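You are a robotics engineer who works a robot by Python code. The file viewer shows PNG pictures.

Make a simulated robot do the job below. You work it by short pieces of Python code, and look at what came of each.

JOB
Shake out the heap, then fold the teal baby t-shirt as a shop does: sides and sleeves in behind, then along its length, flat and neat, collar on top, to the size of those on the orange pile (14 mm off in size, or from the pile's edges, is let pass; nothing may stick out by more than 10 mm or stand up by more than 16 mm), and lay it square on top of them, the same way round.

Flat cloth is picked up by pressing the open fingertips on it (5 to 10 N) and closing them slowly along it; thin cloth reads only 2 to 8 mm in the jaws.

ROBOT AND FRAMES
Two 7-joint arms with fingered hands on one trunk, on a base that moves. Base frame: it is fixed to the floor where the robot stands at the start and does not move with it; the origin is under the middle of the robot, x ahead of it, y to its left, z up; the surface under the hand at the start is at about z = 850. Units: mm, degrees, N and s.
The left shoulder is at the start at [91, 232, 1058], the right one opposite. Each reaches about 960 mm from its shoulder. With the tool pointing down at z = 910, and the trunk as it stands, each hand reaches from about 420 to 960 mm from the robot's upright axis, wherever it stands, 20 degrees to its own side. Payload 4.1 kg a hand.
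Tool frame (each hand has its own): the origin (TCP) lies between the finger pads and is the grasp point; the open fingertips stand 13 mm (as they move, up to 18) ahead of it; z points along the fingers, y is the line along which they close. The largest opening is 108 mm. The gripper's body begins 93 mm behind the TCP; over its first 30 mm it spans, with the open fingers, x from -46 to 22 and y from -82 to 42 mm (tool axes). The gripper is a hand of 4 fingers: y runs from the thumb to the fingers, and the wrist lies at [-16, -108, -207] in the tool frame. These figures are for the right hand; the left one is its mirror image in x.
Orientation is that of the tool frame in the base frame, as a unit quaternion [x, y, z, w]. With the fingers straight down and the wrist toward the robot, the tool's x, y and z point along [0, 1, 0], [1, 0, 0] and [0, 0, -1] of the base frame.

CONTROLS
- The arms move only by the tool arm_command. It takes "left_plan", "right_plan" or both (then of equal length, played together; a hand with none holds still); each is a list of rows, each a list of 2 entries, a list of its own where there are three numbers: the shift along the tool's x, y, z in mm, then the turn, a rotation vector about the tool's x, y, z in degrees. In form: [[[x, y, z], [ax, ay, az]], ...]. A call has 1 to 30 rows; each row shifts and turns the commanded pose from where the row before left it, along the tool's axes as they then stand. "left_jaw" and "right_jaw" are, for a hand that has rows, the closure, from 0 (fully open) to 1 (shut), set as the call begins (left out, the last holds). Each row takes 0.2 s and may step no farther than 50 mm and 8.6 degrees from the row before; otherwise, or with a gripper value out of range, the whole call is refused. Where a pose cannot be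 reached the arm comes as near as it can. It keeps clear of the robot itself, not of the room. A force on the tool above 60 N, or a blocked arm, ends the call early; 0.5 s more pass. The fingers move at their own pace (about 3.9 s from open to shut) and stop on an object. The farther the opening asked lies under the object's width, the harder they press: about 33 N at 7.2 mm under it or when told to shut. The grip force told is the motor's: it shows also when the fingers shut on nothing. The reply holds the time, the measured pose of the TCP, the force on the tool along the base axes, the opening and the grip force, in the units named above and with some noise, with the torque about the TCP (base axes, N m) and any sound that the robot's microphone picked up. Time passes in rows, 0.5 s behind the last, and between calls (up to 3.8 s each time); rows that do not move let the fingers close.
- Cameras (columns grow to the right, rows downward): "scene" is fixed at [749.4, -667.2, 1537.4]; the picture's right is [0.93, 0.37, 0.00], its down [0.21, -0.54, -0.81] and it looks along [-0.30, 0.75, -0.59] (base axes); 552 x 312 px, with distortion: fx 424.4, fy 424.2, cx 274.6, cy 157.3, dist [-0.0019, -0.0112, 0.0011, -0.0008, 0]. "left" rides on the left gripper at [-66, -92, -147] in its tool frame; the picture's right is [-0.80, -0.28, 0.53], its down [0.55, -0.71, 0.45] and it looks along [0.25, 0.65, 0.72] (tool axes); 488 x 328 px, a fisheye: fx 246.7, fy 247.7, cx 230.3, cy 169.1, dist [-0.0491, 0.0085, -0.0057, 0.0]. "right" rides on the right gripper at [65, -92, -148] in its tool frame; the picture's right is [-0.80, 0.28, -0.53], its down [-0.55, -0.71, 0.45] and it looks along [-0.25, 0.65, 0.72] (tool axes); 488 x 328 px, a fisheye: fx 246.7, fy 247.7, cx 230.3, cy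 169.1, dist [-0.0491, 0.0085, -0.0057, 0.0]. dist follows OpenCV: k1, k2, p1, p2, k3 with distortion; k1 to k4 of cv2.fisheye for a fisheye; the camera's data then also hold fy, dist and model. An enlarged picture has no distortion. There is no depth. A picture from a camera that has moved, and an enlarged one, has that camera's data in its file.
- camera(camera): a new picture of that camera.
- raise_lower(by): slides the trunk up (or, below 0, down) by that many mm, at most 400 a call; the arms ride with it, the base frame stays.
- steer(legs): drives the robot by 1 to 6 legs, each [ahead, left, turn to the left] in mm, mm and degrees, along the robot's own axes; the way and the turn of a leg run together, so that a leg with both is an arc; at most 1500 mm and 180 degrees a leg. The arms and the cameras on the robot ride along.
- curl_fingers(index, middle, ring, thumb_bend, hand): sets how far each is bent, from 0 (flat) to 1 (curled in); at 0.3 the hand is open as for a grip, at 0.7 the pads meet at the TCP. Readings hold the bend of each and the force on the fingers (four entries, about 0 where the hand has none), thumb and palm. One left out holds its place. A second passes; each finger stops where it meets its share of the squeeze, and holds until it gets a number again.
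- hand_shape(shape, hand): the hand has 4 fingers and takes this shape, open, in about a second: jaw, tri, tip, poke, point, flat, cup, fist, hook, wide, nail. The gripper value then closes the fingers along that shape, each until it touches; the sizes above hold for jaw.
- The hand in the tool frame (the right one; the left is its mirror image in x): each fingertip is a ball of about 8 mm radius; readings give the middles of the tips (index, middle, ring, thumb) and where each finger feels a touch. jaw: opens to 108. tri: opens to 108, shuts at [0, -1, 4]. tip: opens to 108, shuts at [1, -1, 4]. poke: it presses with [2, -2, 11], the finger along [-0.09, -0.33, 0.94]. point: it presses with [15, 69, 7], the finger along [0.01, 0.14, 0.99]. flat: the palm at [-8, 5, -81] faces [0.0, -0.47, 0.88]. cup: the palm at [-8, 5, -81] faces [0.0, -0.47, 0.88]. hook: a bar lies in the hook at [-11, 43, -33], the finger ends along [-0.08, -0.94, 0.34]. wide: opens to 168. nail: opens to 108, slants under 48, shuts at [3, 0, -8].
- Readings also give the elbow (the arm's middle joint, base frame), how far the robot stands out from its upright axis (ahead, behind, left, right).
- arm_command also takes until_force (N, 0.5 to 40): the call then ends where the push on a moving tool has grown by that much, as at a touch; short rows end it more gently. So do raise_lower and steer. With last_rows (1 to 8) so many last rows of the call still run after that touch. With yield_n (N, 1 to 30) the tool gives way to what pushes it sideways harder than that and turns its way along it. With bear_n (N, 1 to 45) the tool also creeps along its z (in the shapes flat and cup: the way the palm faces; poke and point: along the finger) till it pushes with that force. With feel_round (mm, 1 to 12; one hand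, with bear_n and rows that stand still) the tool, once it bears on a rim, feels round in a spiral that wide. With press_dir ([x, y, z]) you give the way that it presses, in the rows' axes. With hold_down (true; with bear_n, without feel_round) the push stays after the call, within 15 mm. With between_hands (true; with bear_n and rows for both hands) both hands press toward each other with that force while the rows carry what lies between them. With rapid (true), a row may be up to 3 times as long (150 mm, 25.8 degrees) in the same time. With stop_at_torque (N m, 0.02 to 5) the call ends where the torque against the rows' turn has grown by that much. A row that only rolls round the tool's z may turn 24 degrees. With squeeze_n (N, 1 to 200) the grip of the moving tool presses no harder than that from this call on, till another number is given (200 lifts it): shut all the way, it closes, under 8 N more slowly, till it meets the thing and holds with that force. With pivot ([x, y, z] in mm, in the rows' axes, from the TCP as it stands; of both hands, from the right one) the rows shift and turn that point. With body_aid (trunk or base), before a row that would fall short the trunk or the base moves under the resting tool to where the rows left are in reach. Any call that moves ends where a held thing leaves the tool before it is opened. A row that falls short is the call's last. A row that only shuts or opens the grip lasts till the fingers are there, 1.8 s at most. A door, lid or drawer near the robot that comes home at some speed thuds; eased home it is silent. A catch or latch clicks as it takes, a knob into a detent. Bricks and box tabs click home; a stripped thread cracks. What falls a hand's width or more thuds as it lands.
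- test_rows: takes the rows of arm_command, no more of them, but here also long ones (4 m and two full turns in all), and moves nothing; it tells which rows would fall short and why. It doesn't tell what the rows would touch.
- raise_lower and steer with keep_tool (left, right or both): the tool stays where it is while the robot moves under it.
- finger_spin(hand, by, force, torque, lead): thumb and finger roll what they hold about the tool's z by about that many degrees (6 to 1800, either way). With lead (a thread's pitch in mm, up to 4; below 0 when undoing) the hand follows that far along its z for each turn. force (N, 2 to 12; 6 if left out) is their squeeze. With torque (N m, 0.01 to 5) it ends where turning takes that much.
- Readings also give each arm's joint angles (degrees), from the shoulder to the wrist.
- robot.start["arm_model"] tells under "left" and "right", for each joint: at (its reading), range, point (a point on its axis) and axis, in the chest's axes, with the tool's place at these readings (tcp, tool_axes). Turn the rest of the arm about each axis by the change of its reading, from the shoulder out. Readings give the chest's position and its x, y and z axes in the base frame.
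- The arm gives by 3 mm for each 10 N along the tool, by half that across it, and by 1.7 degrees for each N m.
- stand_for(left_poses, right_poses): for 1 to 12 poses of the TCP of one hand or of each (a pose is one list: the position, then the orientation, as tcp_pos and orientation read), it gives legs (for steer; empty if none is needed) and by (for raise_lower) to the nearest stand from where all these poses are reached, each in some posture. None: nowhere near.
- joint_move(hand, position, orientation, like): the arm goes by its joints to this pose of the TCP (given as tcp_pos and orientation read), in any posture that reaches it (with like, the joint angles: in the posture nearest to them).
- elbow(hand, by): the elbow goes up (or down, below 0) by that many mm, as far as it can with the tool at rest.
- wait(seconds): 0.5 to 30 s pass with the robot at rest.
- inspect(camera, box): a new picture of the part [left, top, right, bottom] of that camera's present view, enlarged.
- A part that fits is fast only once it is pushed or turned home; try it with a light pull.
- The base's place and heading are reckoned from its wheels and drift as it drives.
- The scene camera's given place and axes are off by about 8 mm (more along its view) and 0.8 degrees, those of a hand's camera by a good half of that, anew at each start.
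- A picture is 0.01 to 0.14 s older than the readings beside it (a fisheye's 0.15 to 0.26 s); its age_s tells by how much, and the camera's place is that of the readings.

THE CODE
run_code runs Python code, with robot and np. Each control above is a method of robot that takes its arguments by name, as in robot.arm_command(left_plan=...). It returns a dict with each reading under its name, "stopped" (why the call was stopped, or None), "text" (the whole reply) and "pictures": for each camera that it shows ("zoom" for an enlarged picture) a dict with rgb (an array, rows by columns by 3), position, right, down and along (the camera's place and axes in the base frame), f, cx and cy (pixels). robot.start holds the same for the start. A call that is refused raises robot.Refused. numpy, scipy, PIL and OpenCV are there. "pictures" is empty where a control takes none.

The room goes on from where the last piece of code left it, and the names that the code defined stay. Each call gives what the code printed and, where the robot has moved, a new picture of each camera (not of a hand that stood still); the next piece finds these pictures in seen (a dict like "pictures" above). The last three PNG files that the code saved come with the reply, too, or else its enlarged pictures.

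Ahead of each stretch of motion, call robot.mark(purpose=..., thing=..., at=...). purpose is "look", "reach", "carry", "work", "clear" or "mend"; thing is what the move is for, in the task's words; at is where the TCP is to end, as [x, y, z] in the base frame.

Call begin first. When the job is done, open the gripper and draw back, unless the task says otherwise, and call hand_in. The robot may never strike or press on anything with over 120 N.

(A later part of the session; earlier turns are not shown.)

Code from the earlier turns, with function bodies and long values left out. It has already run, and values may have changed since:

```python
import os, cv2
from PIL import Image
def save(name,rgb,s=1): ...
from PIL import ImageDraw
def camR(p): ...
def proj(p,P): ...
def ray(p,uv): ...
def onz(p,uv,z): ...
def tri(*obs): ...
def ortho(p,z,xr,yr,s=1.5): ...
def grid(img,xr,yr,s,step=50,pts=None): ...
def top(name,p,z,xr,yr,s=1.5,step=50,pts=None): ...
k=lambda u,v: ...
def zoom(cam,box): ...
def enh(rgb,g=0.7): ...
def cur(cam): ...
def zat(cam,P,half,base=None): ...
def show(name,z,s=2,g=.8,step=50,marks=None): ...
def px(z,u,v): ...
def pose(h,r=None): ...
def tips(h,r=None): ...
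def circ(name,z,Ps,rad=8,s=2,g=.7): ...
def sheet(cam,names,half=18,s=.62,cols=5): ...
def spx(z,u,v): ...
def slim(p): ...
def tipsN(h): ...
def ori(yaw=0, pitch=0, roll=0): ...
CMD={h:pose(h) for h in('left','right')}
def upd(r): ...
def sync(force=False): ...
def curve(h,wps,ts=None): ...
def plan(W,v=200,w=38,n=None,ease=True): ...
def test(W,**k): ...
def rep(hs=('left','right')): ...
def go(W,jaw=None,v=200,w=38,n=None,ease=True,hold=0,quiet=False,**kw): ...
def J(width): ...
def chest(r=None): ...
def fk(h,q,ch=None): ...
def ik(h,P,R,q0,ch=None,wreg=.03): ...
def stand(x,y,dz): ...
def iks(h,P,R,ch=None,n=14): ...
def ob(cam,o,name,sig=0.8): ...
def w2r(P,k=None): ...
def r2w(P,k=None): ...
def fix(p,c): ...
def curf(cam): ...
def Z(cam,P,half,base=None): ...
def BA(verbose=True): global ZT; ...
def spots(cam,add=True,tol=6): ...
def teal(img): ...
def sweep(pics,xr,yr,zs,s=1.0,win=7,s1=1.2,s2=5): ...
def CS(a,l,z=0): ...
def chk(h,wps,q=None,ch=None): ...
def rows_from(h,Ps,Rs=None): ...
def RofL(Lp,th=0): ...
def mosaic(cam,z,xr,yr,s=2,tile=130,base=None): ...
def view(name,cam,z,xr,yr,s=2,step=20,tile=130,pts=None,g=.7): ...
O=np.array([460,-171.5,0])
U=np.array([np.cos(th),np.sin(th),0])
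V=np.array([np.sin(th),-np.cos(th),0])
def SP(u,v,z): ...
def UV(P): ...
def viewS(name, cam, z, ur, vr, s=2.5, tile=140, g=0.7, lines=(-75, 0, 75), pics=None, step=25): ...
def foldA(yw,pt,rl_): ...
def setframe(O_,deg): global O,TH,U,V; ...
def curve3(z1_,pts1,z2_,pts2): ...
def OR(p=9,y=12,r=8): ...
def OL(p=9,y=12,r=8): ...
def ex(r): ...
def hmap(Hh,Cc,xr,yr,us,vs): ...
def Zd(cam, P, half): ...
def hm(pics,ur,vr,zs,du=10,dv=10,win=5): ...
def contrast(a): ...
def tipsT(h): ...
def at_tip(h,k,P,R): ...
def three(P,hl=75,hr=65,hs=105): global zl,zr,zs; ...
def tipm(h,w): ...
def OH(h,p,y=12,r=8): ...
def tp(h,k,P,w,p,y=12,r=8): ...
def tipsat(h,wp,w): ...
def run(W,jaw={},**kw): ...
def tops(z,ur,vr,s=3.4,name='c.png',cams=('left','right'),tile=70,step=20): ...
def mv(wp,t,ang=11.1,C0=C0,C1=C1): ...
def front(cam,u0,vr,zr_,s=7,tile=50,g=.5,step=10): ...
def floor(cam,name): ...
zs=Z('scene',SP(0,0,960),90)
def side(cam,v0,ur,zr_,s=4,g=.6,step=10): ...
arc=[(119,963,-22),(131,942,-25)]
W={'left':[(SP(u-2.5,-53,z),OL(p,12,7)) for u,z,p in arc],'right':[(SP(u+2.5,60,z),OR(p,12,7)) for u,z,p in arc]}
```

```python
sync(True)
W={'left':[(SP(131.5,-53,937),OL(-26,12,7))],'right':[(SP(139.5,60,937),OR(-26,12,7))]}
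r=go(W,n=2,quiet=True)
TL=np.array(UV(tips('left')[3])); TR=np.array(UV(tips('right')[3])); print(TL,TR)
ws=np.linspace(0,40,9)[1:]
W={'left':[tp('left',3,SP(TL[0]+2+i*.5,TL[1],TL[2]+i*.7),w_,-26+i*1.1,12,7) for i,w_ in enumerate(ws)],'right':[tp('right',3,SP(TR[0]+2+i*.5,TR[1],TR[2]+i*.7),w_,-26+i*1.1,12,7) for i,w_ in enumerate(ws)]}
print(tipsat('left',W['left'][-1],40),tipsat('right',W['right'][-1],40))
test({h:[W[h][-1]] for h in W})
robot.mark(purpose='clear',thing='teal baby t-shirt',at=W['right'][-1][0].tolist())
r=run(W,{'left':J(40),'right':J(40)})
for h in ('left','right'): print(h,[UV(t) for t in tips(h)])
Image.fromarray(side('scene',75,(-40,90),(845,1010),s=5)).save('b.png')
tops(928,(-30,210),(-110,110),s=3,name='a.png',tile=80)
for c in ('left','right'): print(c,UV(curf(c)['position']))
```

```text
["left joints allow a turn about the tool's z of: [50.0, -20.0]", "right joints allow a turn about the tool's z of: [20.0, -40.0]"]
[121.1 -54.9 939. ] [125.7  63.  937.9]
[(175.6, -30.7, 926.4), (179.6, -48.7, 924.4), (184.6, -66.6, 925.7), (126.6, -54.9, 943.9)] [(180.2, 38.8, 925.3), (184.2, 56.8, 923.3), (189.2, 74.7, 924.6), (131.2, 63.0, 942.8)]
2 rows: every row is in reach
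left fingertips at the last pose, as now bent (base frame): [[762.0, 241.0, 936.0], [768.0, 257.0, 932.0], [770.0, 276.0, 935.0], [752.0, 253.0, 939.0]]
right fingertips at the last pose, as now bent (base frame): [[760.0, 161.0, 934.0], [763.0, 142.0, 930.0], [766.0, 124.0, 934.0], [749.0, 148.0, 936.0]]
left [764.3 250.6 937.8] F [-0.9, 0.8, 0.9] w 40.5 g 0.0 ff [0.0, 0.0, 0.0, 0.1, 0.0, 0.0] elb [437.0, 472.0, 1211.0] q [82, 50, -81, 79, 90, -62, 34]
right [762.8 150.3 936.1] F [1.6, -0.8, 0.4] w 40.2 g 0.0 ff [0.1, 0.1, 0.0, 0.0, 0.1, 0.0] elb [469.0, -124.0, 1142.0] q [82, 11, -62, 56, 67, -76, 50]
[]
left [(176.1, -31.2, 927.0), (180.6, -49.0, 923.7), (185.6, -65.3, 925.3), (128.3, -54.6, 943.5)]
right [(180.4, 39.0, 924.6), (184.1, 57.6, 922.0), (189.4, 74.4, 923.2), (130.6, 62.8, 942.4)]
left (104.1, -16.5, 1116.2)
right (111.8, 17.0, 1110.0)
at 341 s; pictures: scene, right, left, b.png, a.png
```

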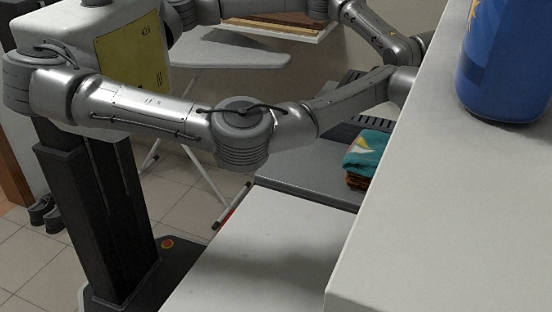

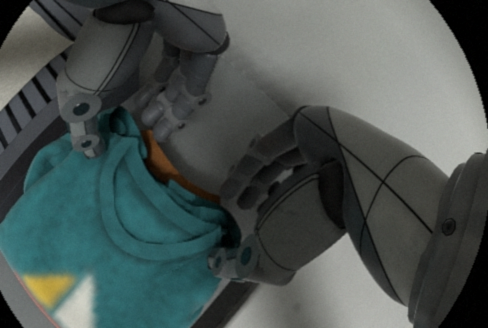

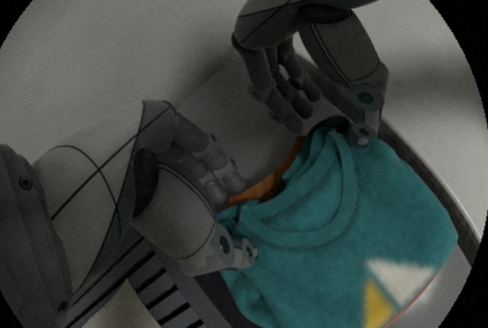

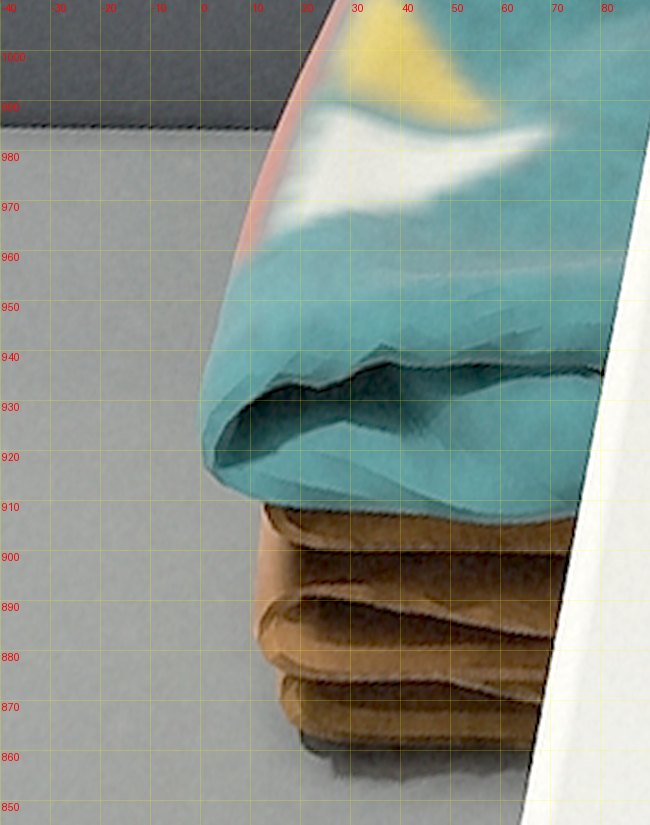

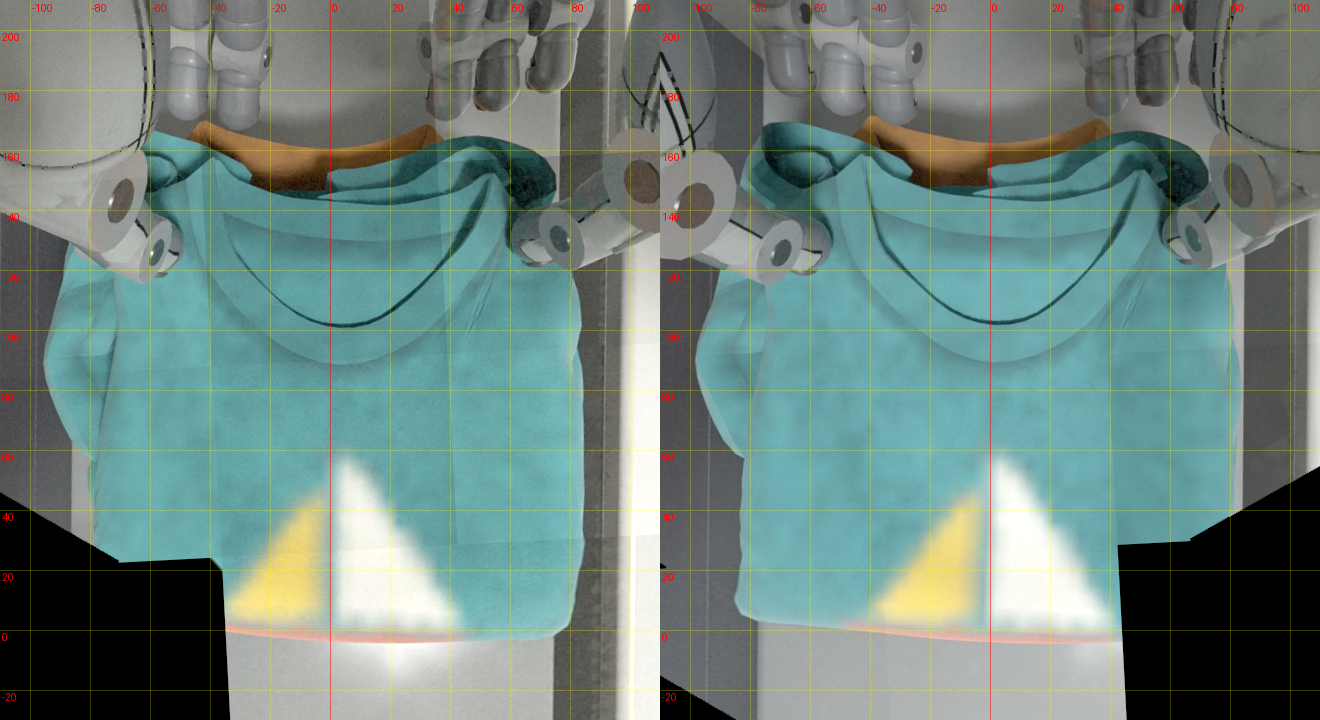

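```python
sync(True)
W={'left':[(CMD['left'][0]+[0,0,35]+3*U,CMD['left'][1]),(SP(120,-75,1010),OL(-8,12,7))],'right':[(CMD['right'][0]+[0,0,35]+3*U,CMD['right'][1]),(SP(120,78,1010),OR(-8,12,7))]}
robot.mark(purpose='clear',thing='teal baby t-shirt',at=W['right'][-1][0].tolist())
r=go(W,v=90)
Image.fromarray(side('scene',75,(-40,90),(845,1010),s=5)).save('b.png')
tops(935,(-30,210),(-110,110),s=3,name='a.png',tile=80)
def survey():
    pl=[Z('left',SP(88,0,935),[100,95,15]),Z('right',SP(88,0,935),[100,95,15])]
    return hm(pl,(0,180),(-90,90),np.arange(895,965,1.5),win=4,du=10)
HM=survey()
for c in ('left','right'): print(c,UV(curf(c)['position']))
```

```text
t 342.7 err {'left': 1.2, 'right': 1.9}
left [ 730.8  281.3 1010.7] F [0.6, 0.4, 0.4] w 40.5 g 0.1 ff [0.0, 0.1, 0.0, 0.0, 0.0, 0.0] elb [384.0, 544.0, 1251.0] q [84, 64, -80, 99, 83, -57, 44]
right [ 722.   128.9 1010.6] F [1.3, 0.3, 1.2] w 40.2 g 0.1 ff [0.0, 0.0, 0.0, 0.0, 0.0, 0.0] elb [471.0, -213.0, 1154.0] q [80, 25, -62, 87, 58, -81, 68]
["left joints allow a turn about the tool's z of: [90.0, -60.0]", "right joints allow a turn about the tool's z of: [60.0, -90.0]"]
      -90  -80  -70  -60  -50  -40  -30  -20  -10    0   10   20   30   40   50   60   70   80   90
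 180    .    .    .   56   65   71   45   47   44   53   56   60   59   50   47   59  108    .    .
 170    .    .   59   72   77   99   95    .   71   74   50   81   66   62   75   74    .    .    .
 160    .   84    .   83  110   53  110    .   63   98   66   66   78   77  110   81   83    .   99
 150    .   78   86   83   50    .    .   84   54   48  113   44   81  111  113   87   84    .  105
 140   44   78   83   84   47   92   92   87   80   80   80   77   81   90   92   90    .    .  107
 130   80   81   87   89   92   93   93   90   92   90   87   83   90   90   92   90    .    .  110
 120    .   83   89   92   90   92   95   87   87   87   92   84   86   89   89   89   44   63  110
 110    .    .   89   90   89   89   86   87   86   86   87   84   84   86   89   92    .   65    .
 100    .   89   92   93   89   86   86   84   86   83   84   84   81   84   89   96    .    .    .
  90   83   84   90   93   89   83   83   83   84   84   80   80   80   86   90   95    .    .   51
  80   44   89   92   93   90   84   83   83   84   86   83   83   83   89   90  102  107  113  108
  70    .   89   90   95   95   84   84   87   87   86   84   83   84   89   90   99    .  113  110
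  60    .   87   50   96   98   89   86   86   84   86   86   84   83   86   96   96  102    .  111
  50    .    .   95   96   96   92   87   86   84   84   86   86   83   83   90   95   96  110  108
  40    .    .   96   98   98   93   87   84   83   83   84   84   86   89   90   95   96  111   50
  30   50    .   95   96   95   93   92   86   84   83   83   84   86   87   89   93   93  110  107
  20   51    .   95   96   96   93   92   89   87   87   86   86   89   90   93   92  101  111  108
  10   62    .   80   90   92   89   92   99   89   89   87   87   90   90   89   90    .  111  110
   0    .    .    .   78   87   86   89   95   84   89  101   87   98   83   86    .    .  111  107
left (40.6, -48.1, 1178.6)
right (42.0, 45.6, 1174.2)
at 343 s; pictures: scene, right, left, b.png, a.png
```

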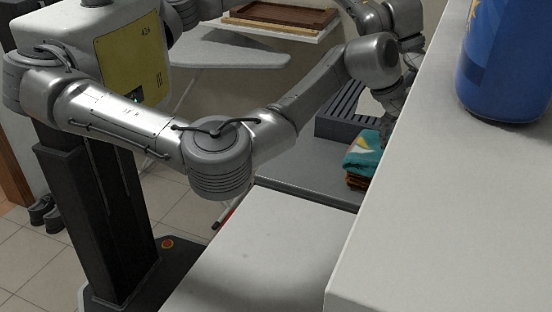

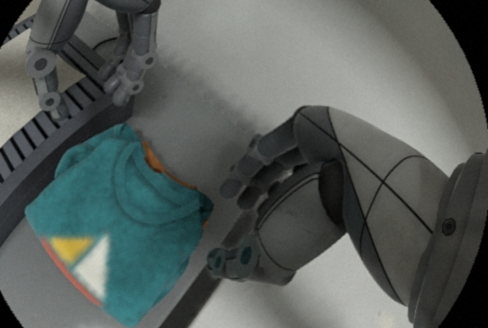

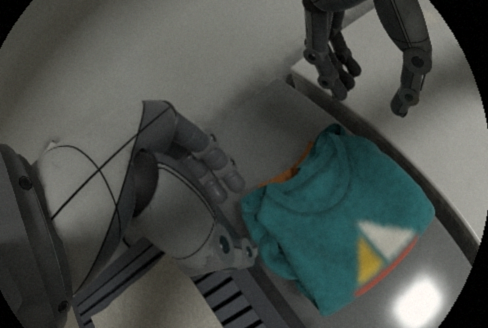

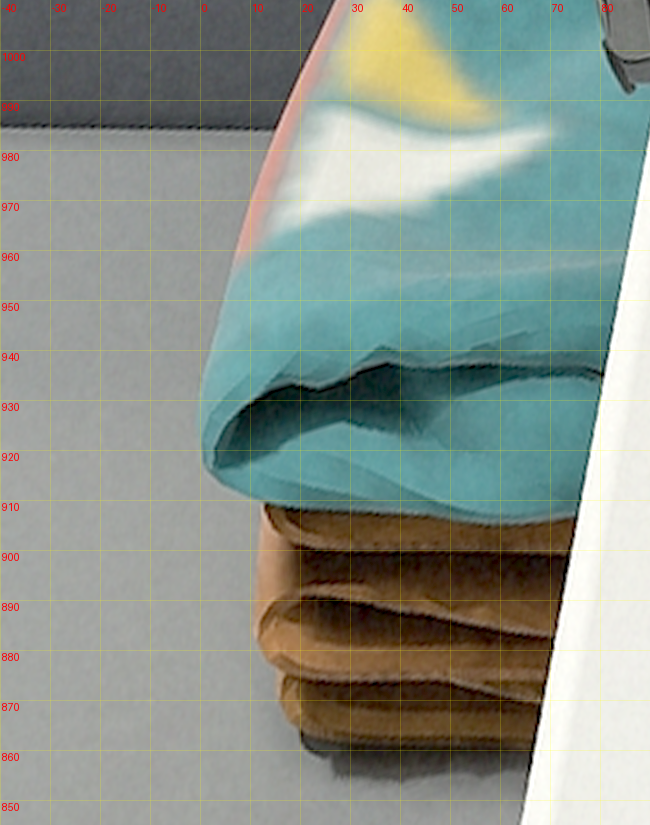

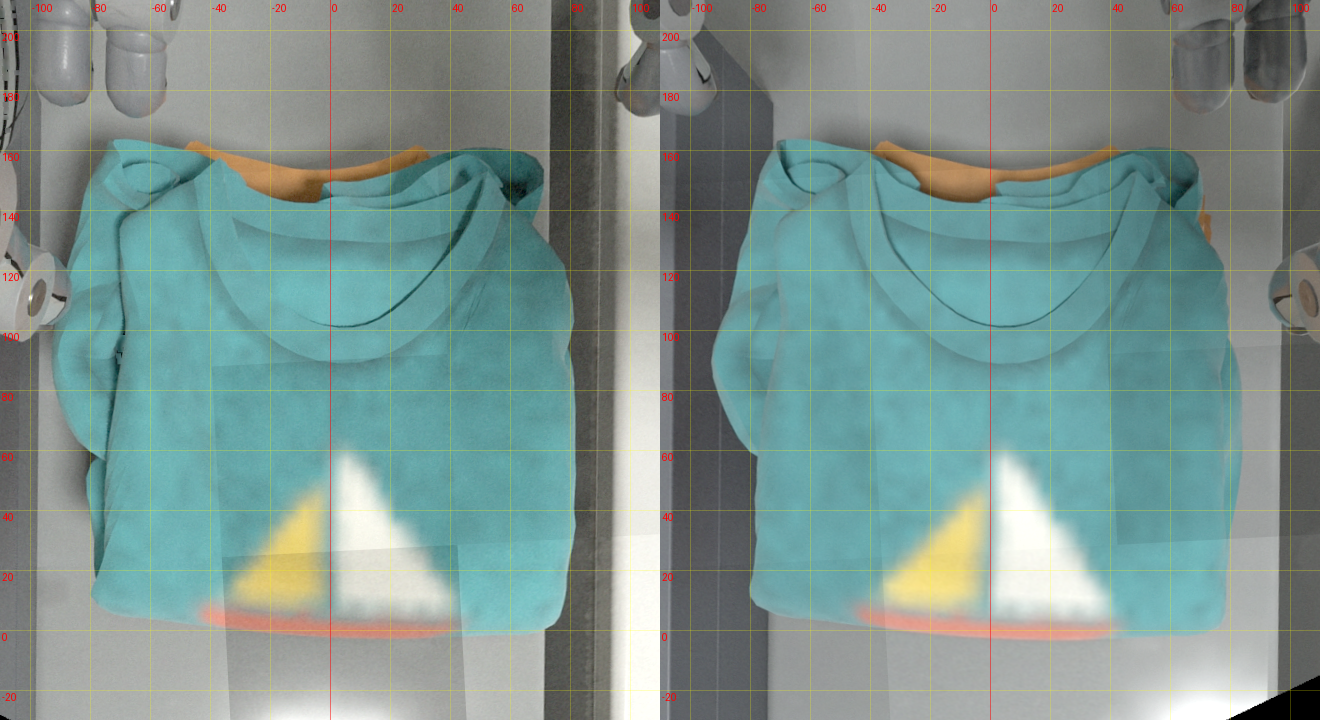

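```python
rep()
```

```text
left [ 730.8  281.3 1010.7] F [0.6, 0.4, 0.4] w 40.5 g 0.1 ff [0.0, 0.1, 0.0, 0.0, 0.0, 0.0] elb [384.0, 544.0, 1251.0] q [84, 64, -80, 99, 83, -57, 44]
right [ 722.   128.9 1010.6] F [1.3, 0.3, 1.2] w 40.2 g 0.1 ff [0.0, 0.0, 0.0, 0.0, 0.0, 0.0] elb [471.0, -213.0, 1154.0] q [80, 25, -62, 87, 58, -81, 68]
at 343 s; pictures: none, as the robot has not moved
```

```python
tops(935,(-20,200),(-115,115),s=3.0,name='c.png')
three(SP(85,0,925),110,110,150)
```

```text
at 343 s; pictures: c.png, a.png, b.png
```

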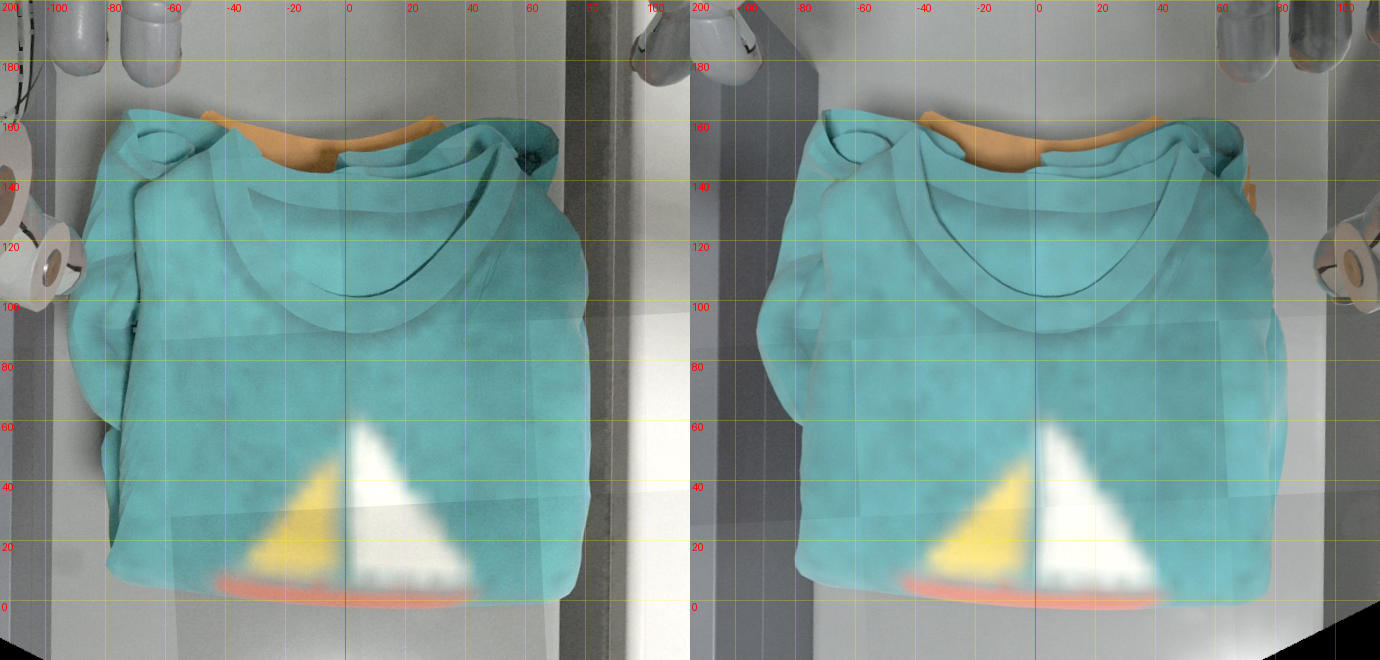

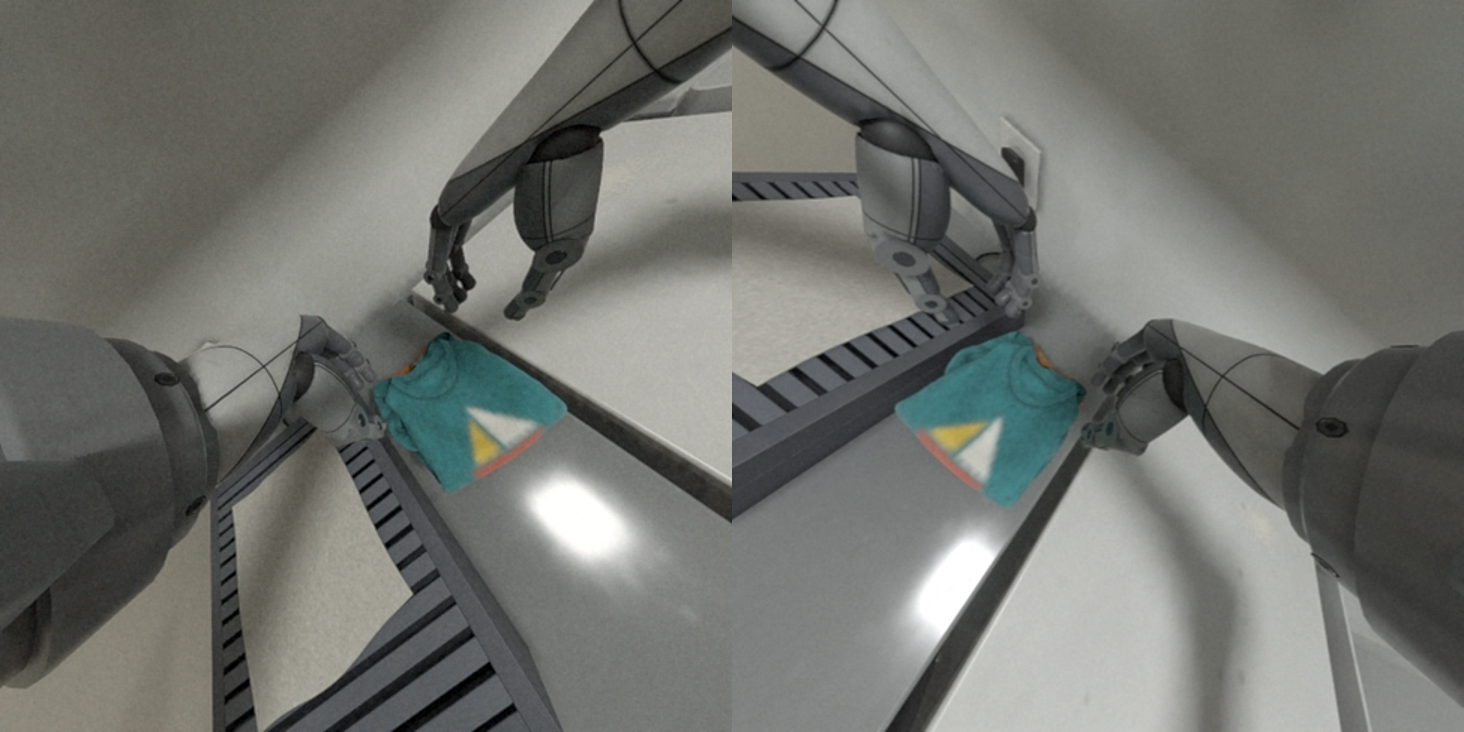

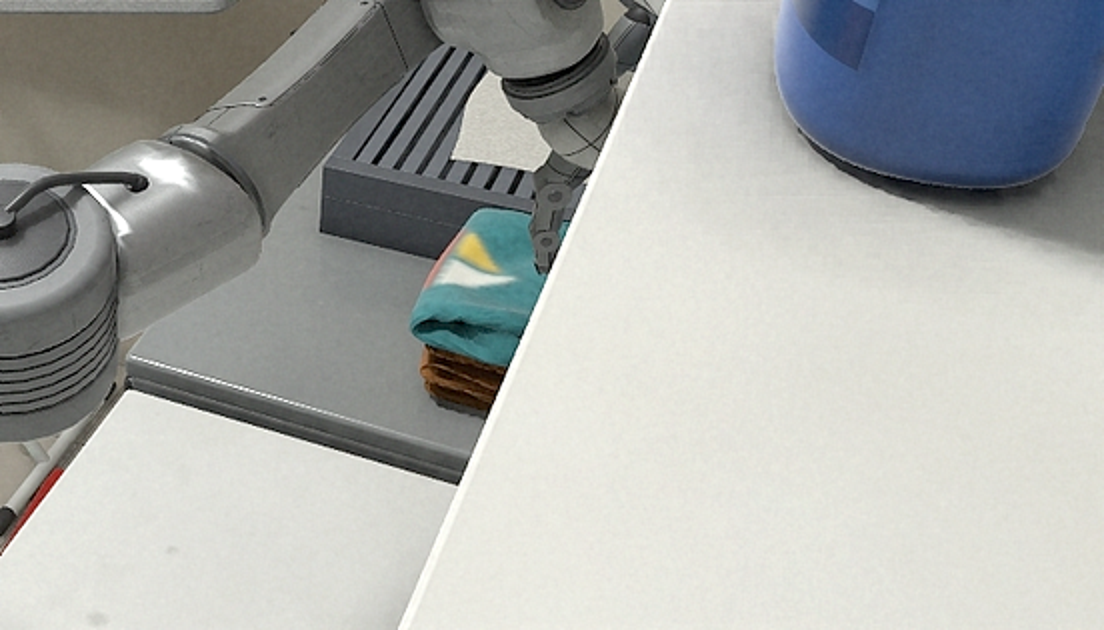

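```python
a=Z('left',SP(95,-80,935),[60,30,20]); b=Z('right',SP(95,-80,935),[60,30,20])
print(a['rgb'].shape,b['rgb'].shape, a['position'],UV(a['position']),b['position'],UV(b['position']))
def big(z,s=1.5,g=.6):
    return cv2.resize(enh(z['rgb'],g),None,fx=s,fy=s,interpolation=cv2.INTER_CUBIC)
tops(937,(30,185),(-110,-30),s=7,name='c.png',tile=45,step=10)
tops(935,(100,190),(-90,90),s=4,name='d.png',tile=45,step=10)
survey();
```

```text
(488, 488, 3) (488, 488, 3) [ 651.10428074  258.73411306 1178.57340209] (40.6, -48.1, 1178.6) [ 647.56861294  165.10256739 1174.19568208] (42.0, 45.6, 1174.2)
      -90  -80  -70  -60  -50  -40  -30  -20  -10    0   10   20   30   40   50   60   70   80   90
 180    .    .    .    .   68   72  107   47   48   51   44   57   72   57   54   54   59   59    .
 170    .    .   57   74   77   92   93    .   68   63   53   75   78   62   77   77   74    .    .
 160    .   84    .   84   87   53    .    .   65   95   69   80   78   75   92   81   83    .   99
 150    .   83   86   83   53    .    .   81   68   50   78   44   81  113  104   87   84  113  105
 140   44   78   81   86   47   93   93   87   84   80   80   78   81   92   92   90    .    .  107
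 130   80   81   86   87   92   93   93   90   95   92   86   83   89   90   90   90    .    .  110
 120    .   83   89   92   92   92   93   89   95   86   89   86   86   89   89   87    .   56   54
 110    .   44   89   92   89   89   87   84   86   86   86   84   83   86   87   89    .    .   57
 100    .   89   92   92   87   86   86   83   84   83   83   81   81   84   89   95    .    .    .
  90   83   84   90   93   87   84   83   83   86   84   78   80   81   86   93   93    .  113  110
  80   75   89   92   95   90   86   84   84   86   83   83   83   84   87   90   96  111  113  108
  70   44   89   92   96   95   86   86   86   86   84   83   83   83   81    .   92    .  113  110
  60    .   86   47   96   93   92   86   84   84   86   86   84   86   86   92   96   93    .  111
  50    .    .   95   95   96   92   89   84   84   84   86   86   84   86   89   96   96  110  110
  40    .    .   96   98   98   93   89   84   81   83   84   84   84   89   89   93   96  111   48
  30   50    .   96   96   96   92   92   84   84   83   83   84   86   87   90   93   93  111  107
  20   50    .   95   95   96   95   92   90   87   86   86   87   89   92   93   92  102  111  108
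  10   57    .   89   89   90   89   93  101   87   89   87   89   90   90   89   90    .  110  108
   0   89    .    .   78   89   86   80   96   86   89  105   84   95   83   86    .    .  111  108
at 343 s; pictures: c.png, d.png
```

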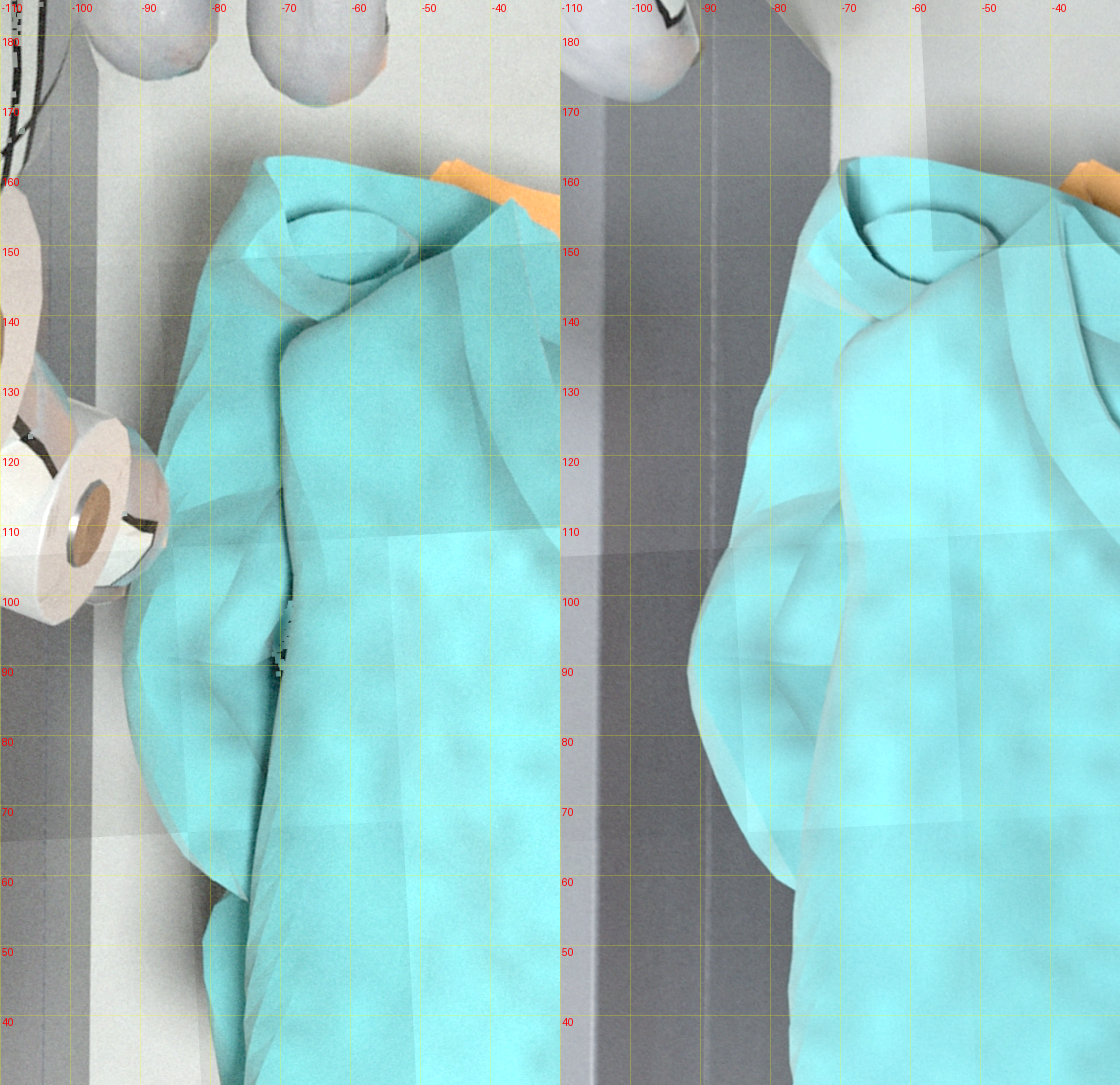

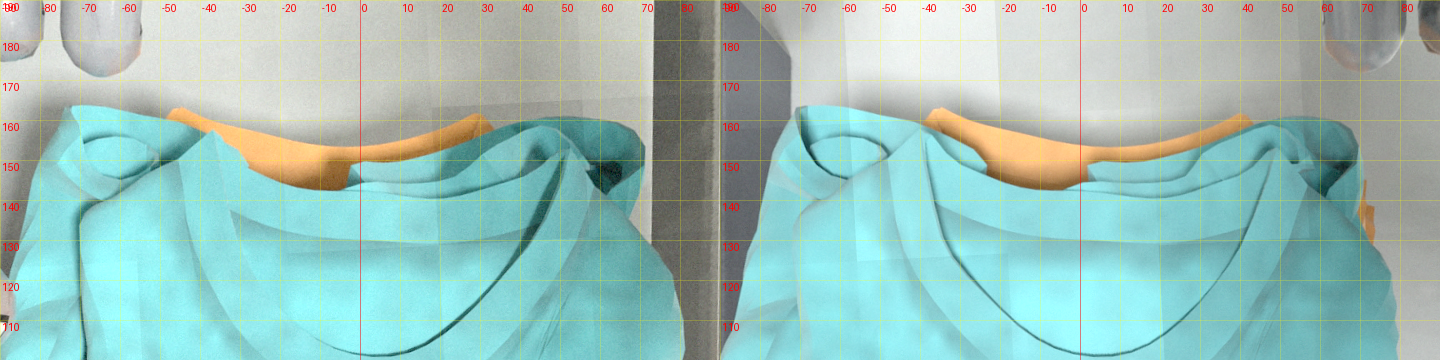

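```python
L=[]
for z in (905,915,925):
    tops(z,(135,195),(-90,90),s=4,name='d.png',tile=60,step=10); L.append(np.array(Image.open('d.png')))
Image.fromarray(np.vstack(L)).save('d.png')
```

```text
at 343 s; pictures: d.png
```

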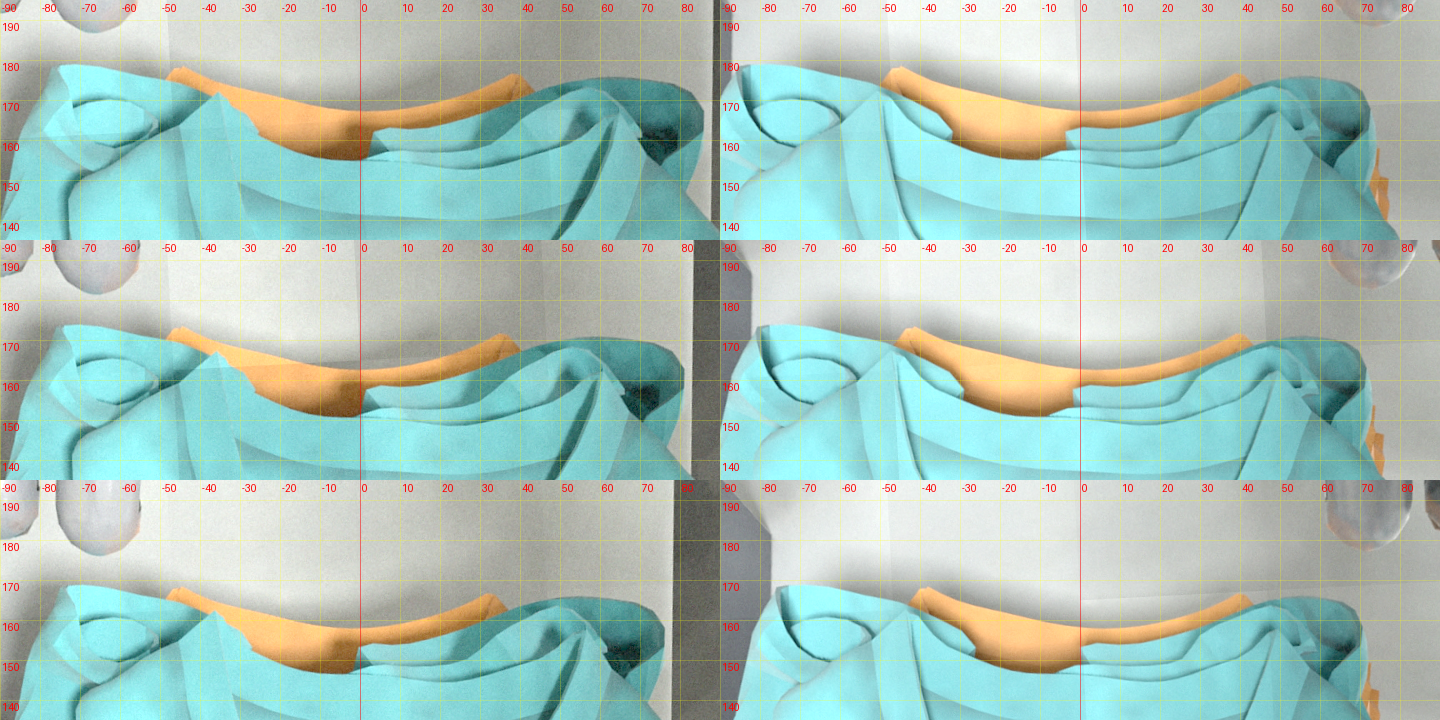

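```python
def camp(h,wp):
    return wp[0]+wp[1].apply([-66 if h=='left' else 65,-92,-147])
def LP(u,v,z,p=-14,y=18,r=7,w=40,k=1): return tp('left',k,SP(u,v,z),w,p,y,r)
def RP(u,v,z,p=-14,y=18,r=7,w=40,k=1): return tp('right',k,SP(u,v,z),w,p,y,r)
for h,wp in (('left',LP(116,-50,939)),('right',RP(116,54,937))):
    print(h,UV(wp[0]),'cam',UV(camp(h,wp)),[UV(t) for t in tipsat(h,wp,40)])
W={'left':[LP(117,-53,965),LP(116,-50,939)],'right':[RP(117,57,963),RP(116,54,937)]}
test(W)
```

```text
left (88.5, -50.2, 950.8) cam (23.4, -23.6, 1122.5) [(-484.3, 271.0, 941.0), (-477.6, 288.2, 939.0), (-470.1, 305.2, 940.3), (-530.3, 302.7, 954.5)]
right (88.5, 54.2, 948.8) cam (23.7, 28.5, 1120.3) [(-487.9, 202.1, 939.0), (-483.0, 184.3, 937.0), (-477.3, 166.6, 938.3), (-537.0, 175.4, 952.5)]
2 rows: every row is in reach
left fingertips at the last pose, as now bent (base frame): [[718.0, 240.0, 943.0], [726.0, 256.0, 940.0], [733.0, 272.0, 942.0], [673.0, 270.0, 956.0]]
right fingertips at the last pose, as now bent (base frame): [[716.0, 170.0, 940.0], [720.0, 153.0, 937.0], [726.0, 135.0, 939.0], [665.0, 145.0, 953.0]]
at 343 s; pictures: scene
```

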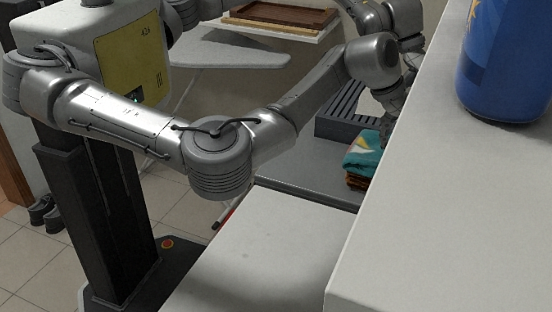

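```python
sync(True)
W={'left':[LP(117,-53,968,p=-16),LP(116,-50,940,p=-17)],'right':[RP(117,57,966,p=-16),RP(116,54,938,p=-17)]}
robot.mark(purpose='reach',thing='teal baby t-shirt (shoulders)',at=W['right'][-1][0].round().tolist())
r=go(W,v=110,w=30,hold=2)
print([UV(t) for t in tips('left')],[UV(t) for t in tips('right')])
tops(935,(-20,200),(-115,115),s=3.0,name='c.png')
```

```text
t 345.0 err {'left': 1.2, 'right': 0.8}
left [699.7 257.1 953.4] F [0.4, 0.3, -0.6] w 40.5 g 0.3 ff [0.0, 0.0, 0.0, 0.1, 0.0, 0.1] elb [402.0, 525.0, 1233.0] q [83, 60, -82, 98, 88, -59, 38]
right [694.9 154.3 951.2] F [1.5, -0.2, 0.3] w 40.2 g 0.0 ff [0.0, 0.1, 0.0, 0.0, 0.1, 0.1] elb [470.0, -184.0, 1131.0] q [78, 19, -63, 80, 64, -80, 59]
["left joints allow a turn about the tool's z of: [90.0, -30.0]", "right joints allow a turn about the tool's z of: [30.0, -80.0]"]
[(110.0, -32.1, 943.3), (116.3, -49.4, 940.1), (122.9, -65.2, 941.9), (64.2, -60.2, 958.3)] [(111.1, 36.3, 940.5), (116.8, 54.4, 938.0), (123.6, 70.6, 939.2), (63.4, 65.1, 956.6)]
at 345 s; pictures: scene, right, left, c.png
```

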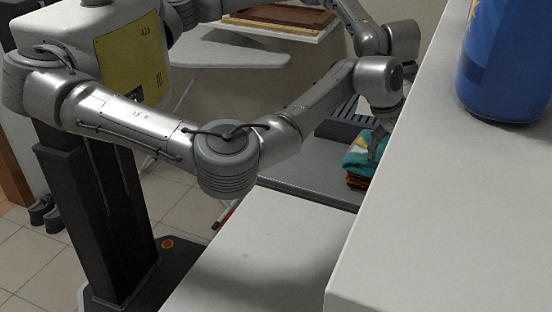

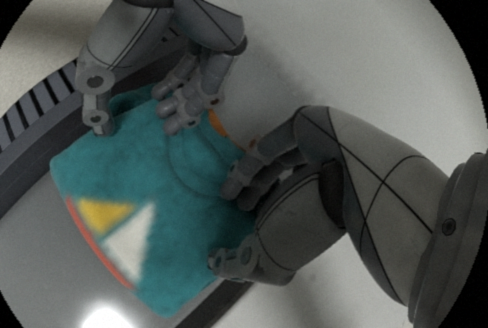

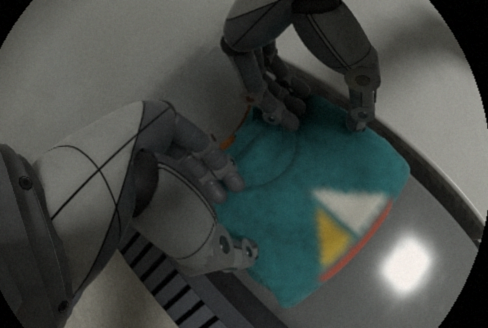

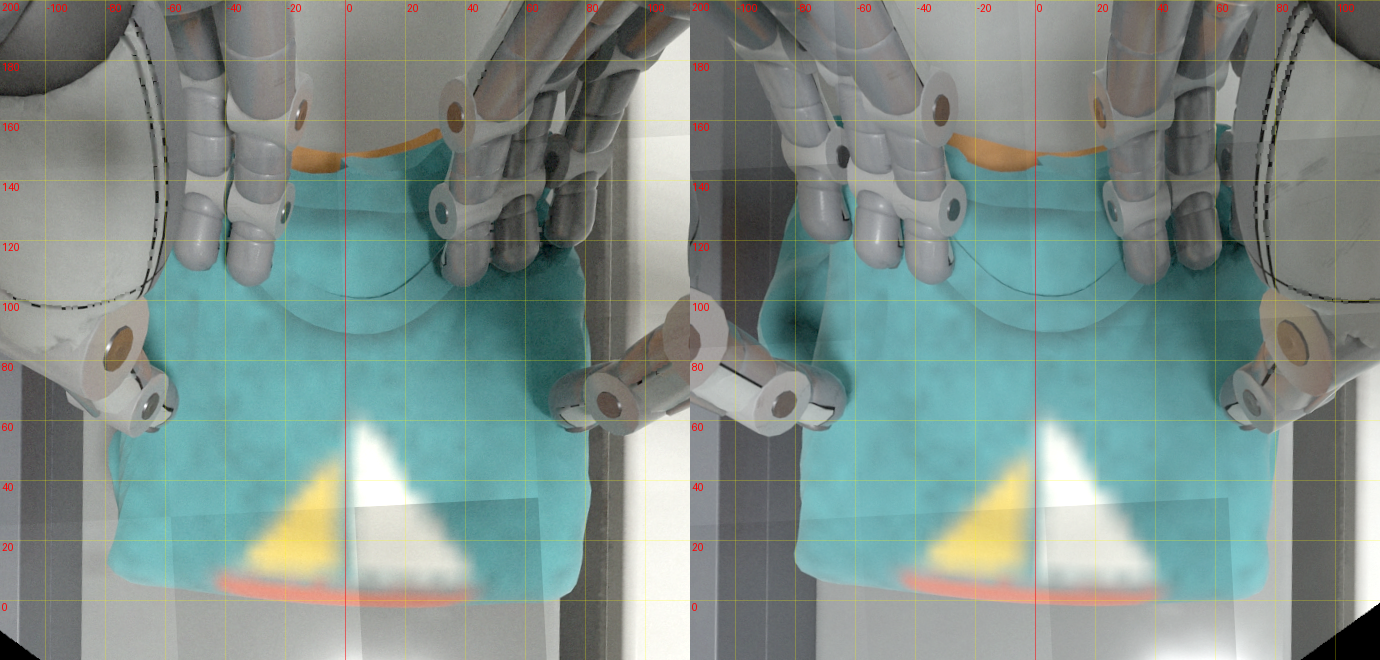

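```python
W={'left':[LP(124,-53,938,p=-17)],'right':[RP(124,51,936,p=-17)]}
robot.mark(purpose='work',thing='teal baby t-shirt (draw collar half over the hem)',at=W['right'][-1][0].round().tolist())
r=go(W,n=3,hold=1)
tops(935,(-20,200),(-115,115),s=3.0,name='c.png')
```

```text
t 345.9 err {'left': 1.0, 'right': 0.7}
left [707.8 260.  951.7] F [0.3, -0.3, 0.0] w 40.5 g 0.0 ff [0.0, 0.0, 0.0, 0.1, 0.0, 0.0] elb [405.0, 521.0, 1230.0] q [82, 59, -82, 96, 89, -59, 36]
right [702.8 156.4 949.5] F [1.5, -1.0, 0.0] w 40.2 g 0.0 ff [0.1, 0.1, 0.1, 0.0, 0.0, 0.0] elb [470.0, -177.0, 1132.0] q [79, 18, -63, 78, 65, -80, 57]
["left joints allow a turn about the tool's z of: [80.0, -30.0]", "right joints allow a turn about the tool's z of: [30.0, -70.0]"]
at 346 s; pictures: scene, right, left, c.png
```

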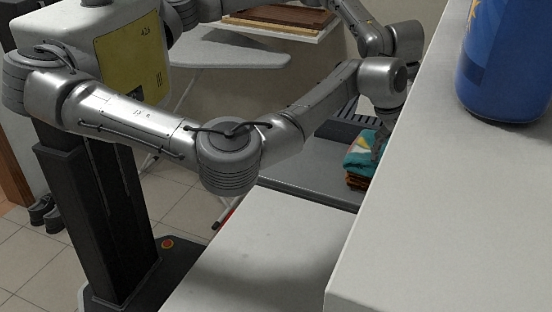

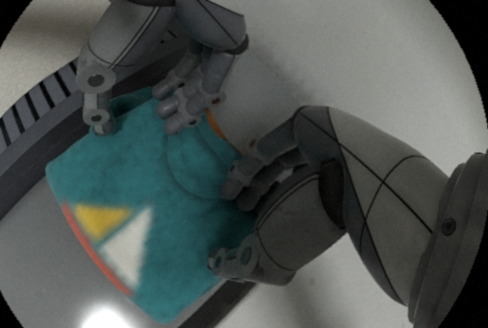

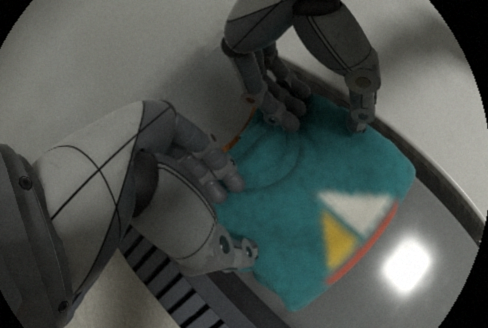

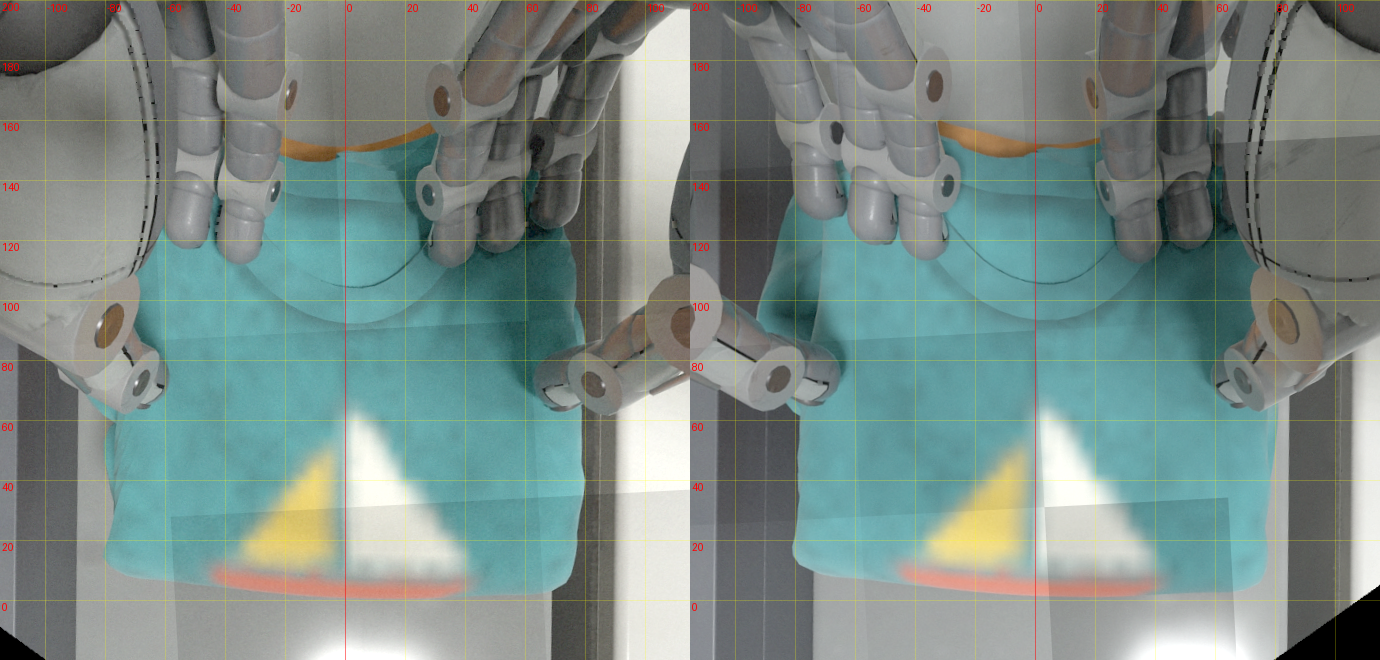

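```python
W={'left':[LP(135,-55,935,p=-17)],'right':[RP(135,49,933,p=-17)]}
robot.mark(purpose='work',thing='teal baby t-shirt (draw collar half over the hem)',at=W['right'][-1][0].round().tolist())
r=go(W,n=4,hold=1)
tops(935,(-20,200),(-115,115),s=3.0,name='c.png')
```

```text
t 347.1 err {'left': 1.4, 'right': 0.8}
left [719.4 261.1 948.7] F [0.2, -0.4, 0.7] w 40.5 g 0.0 ff [0.1, 0.0, 0.0, 0.0, 0.0, 0.1] elb [410.0, 514.0, 1226.0] q [82, 57, -82, 92, 89, -59, 34]
right [714.1 158.1 945.8] F [0.9, -0.5, 2.2] w 40.2 g 0.0 ff [0.1, 0.0, 0.0, 0.0, 0.0, 0.0] elb [470.0, -168.0, 1133.0] q [79, 17, -63, 74, 65, -79, 55]
["left joints allow a turn about the tool's z of: [80.0, -30.0]", "right joints allow a turn about the tool's z of: [30.0, -60.0]"]
at 347 s; pictures: scene, right, left, c.png
```

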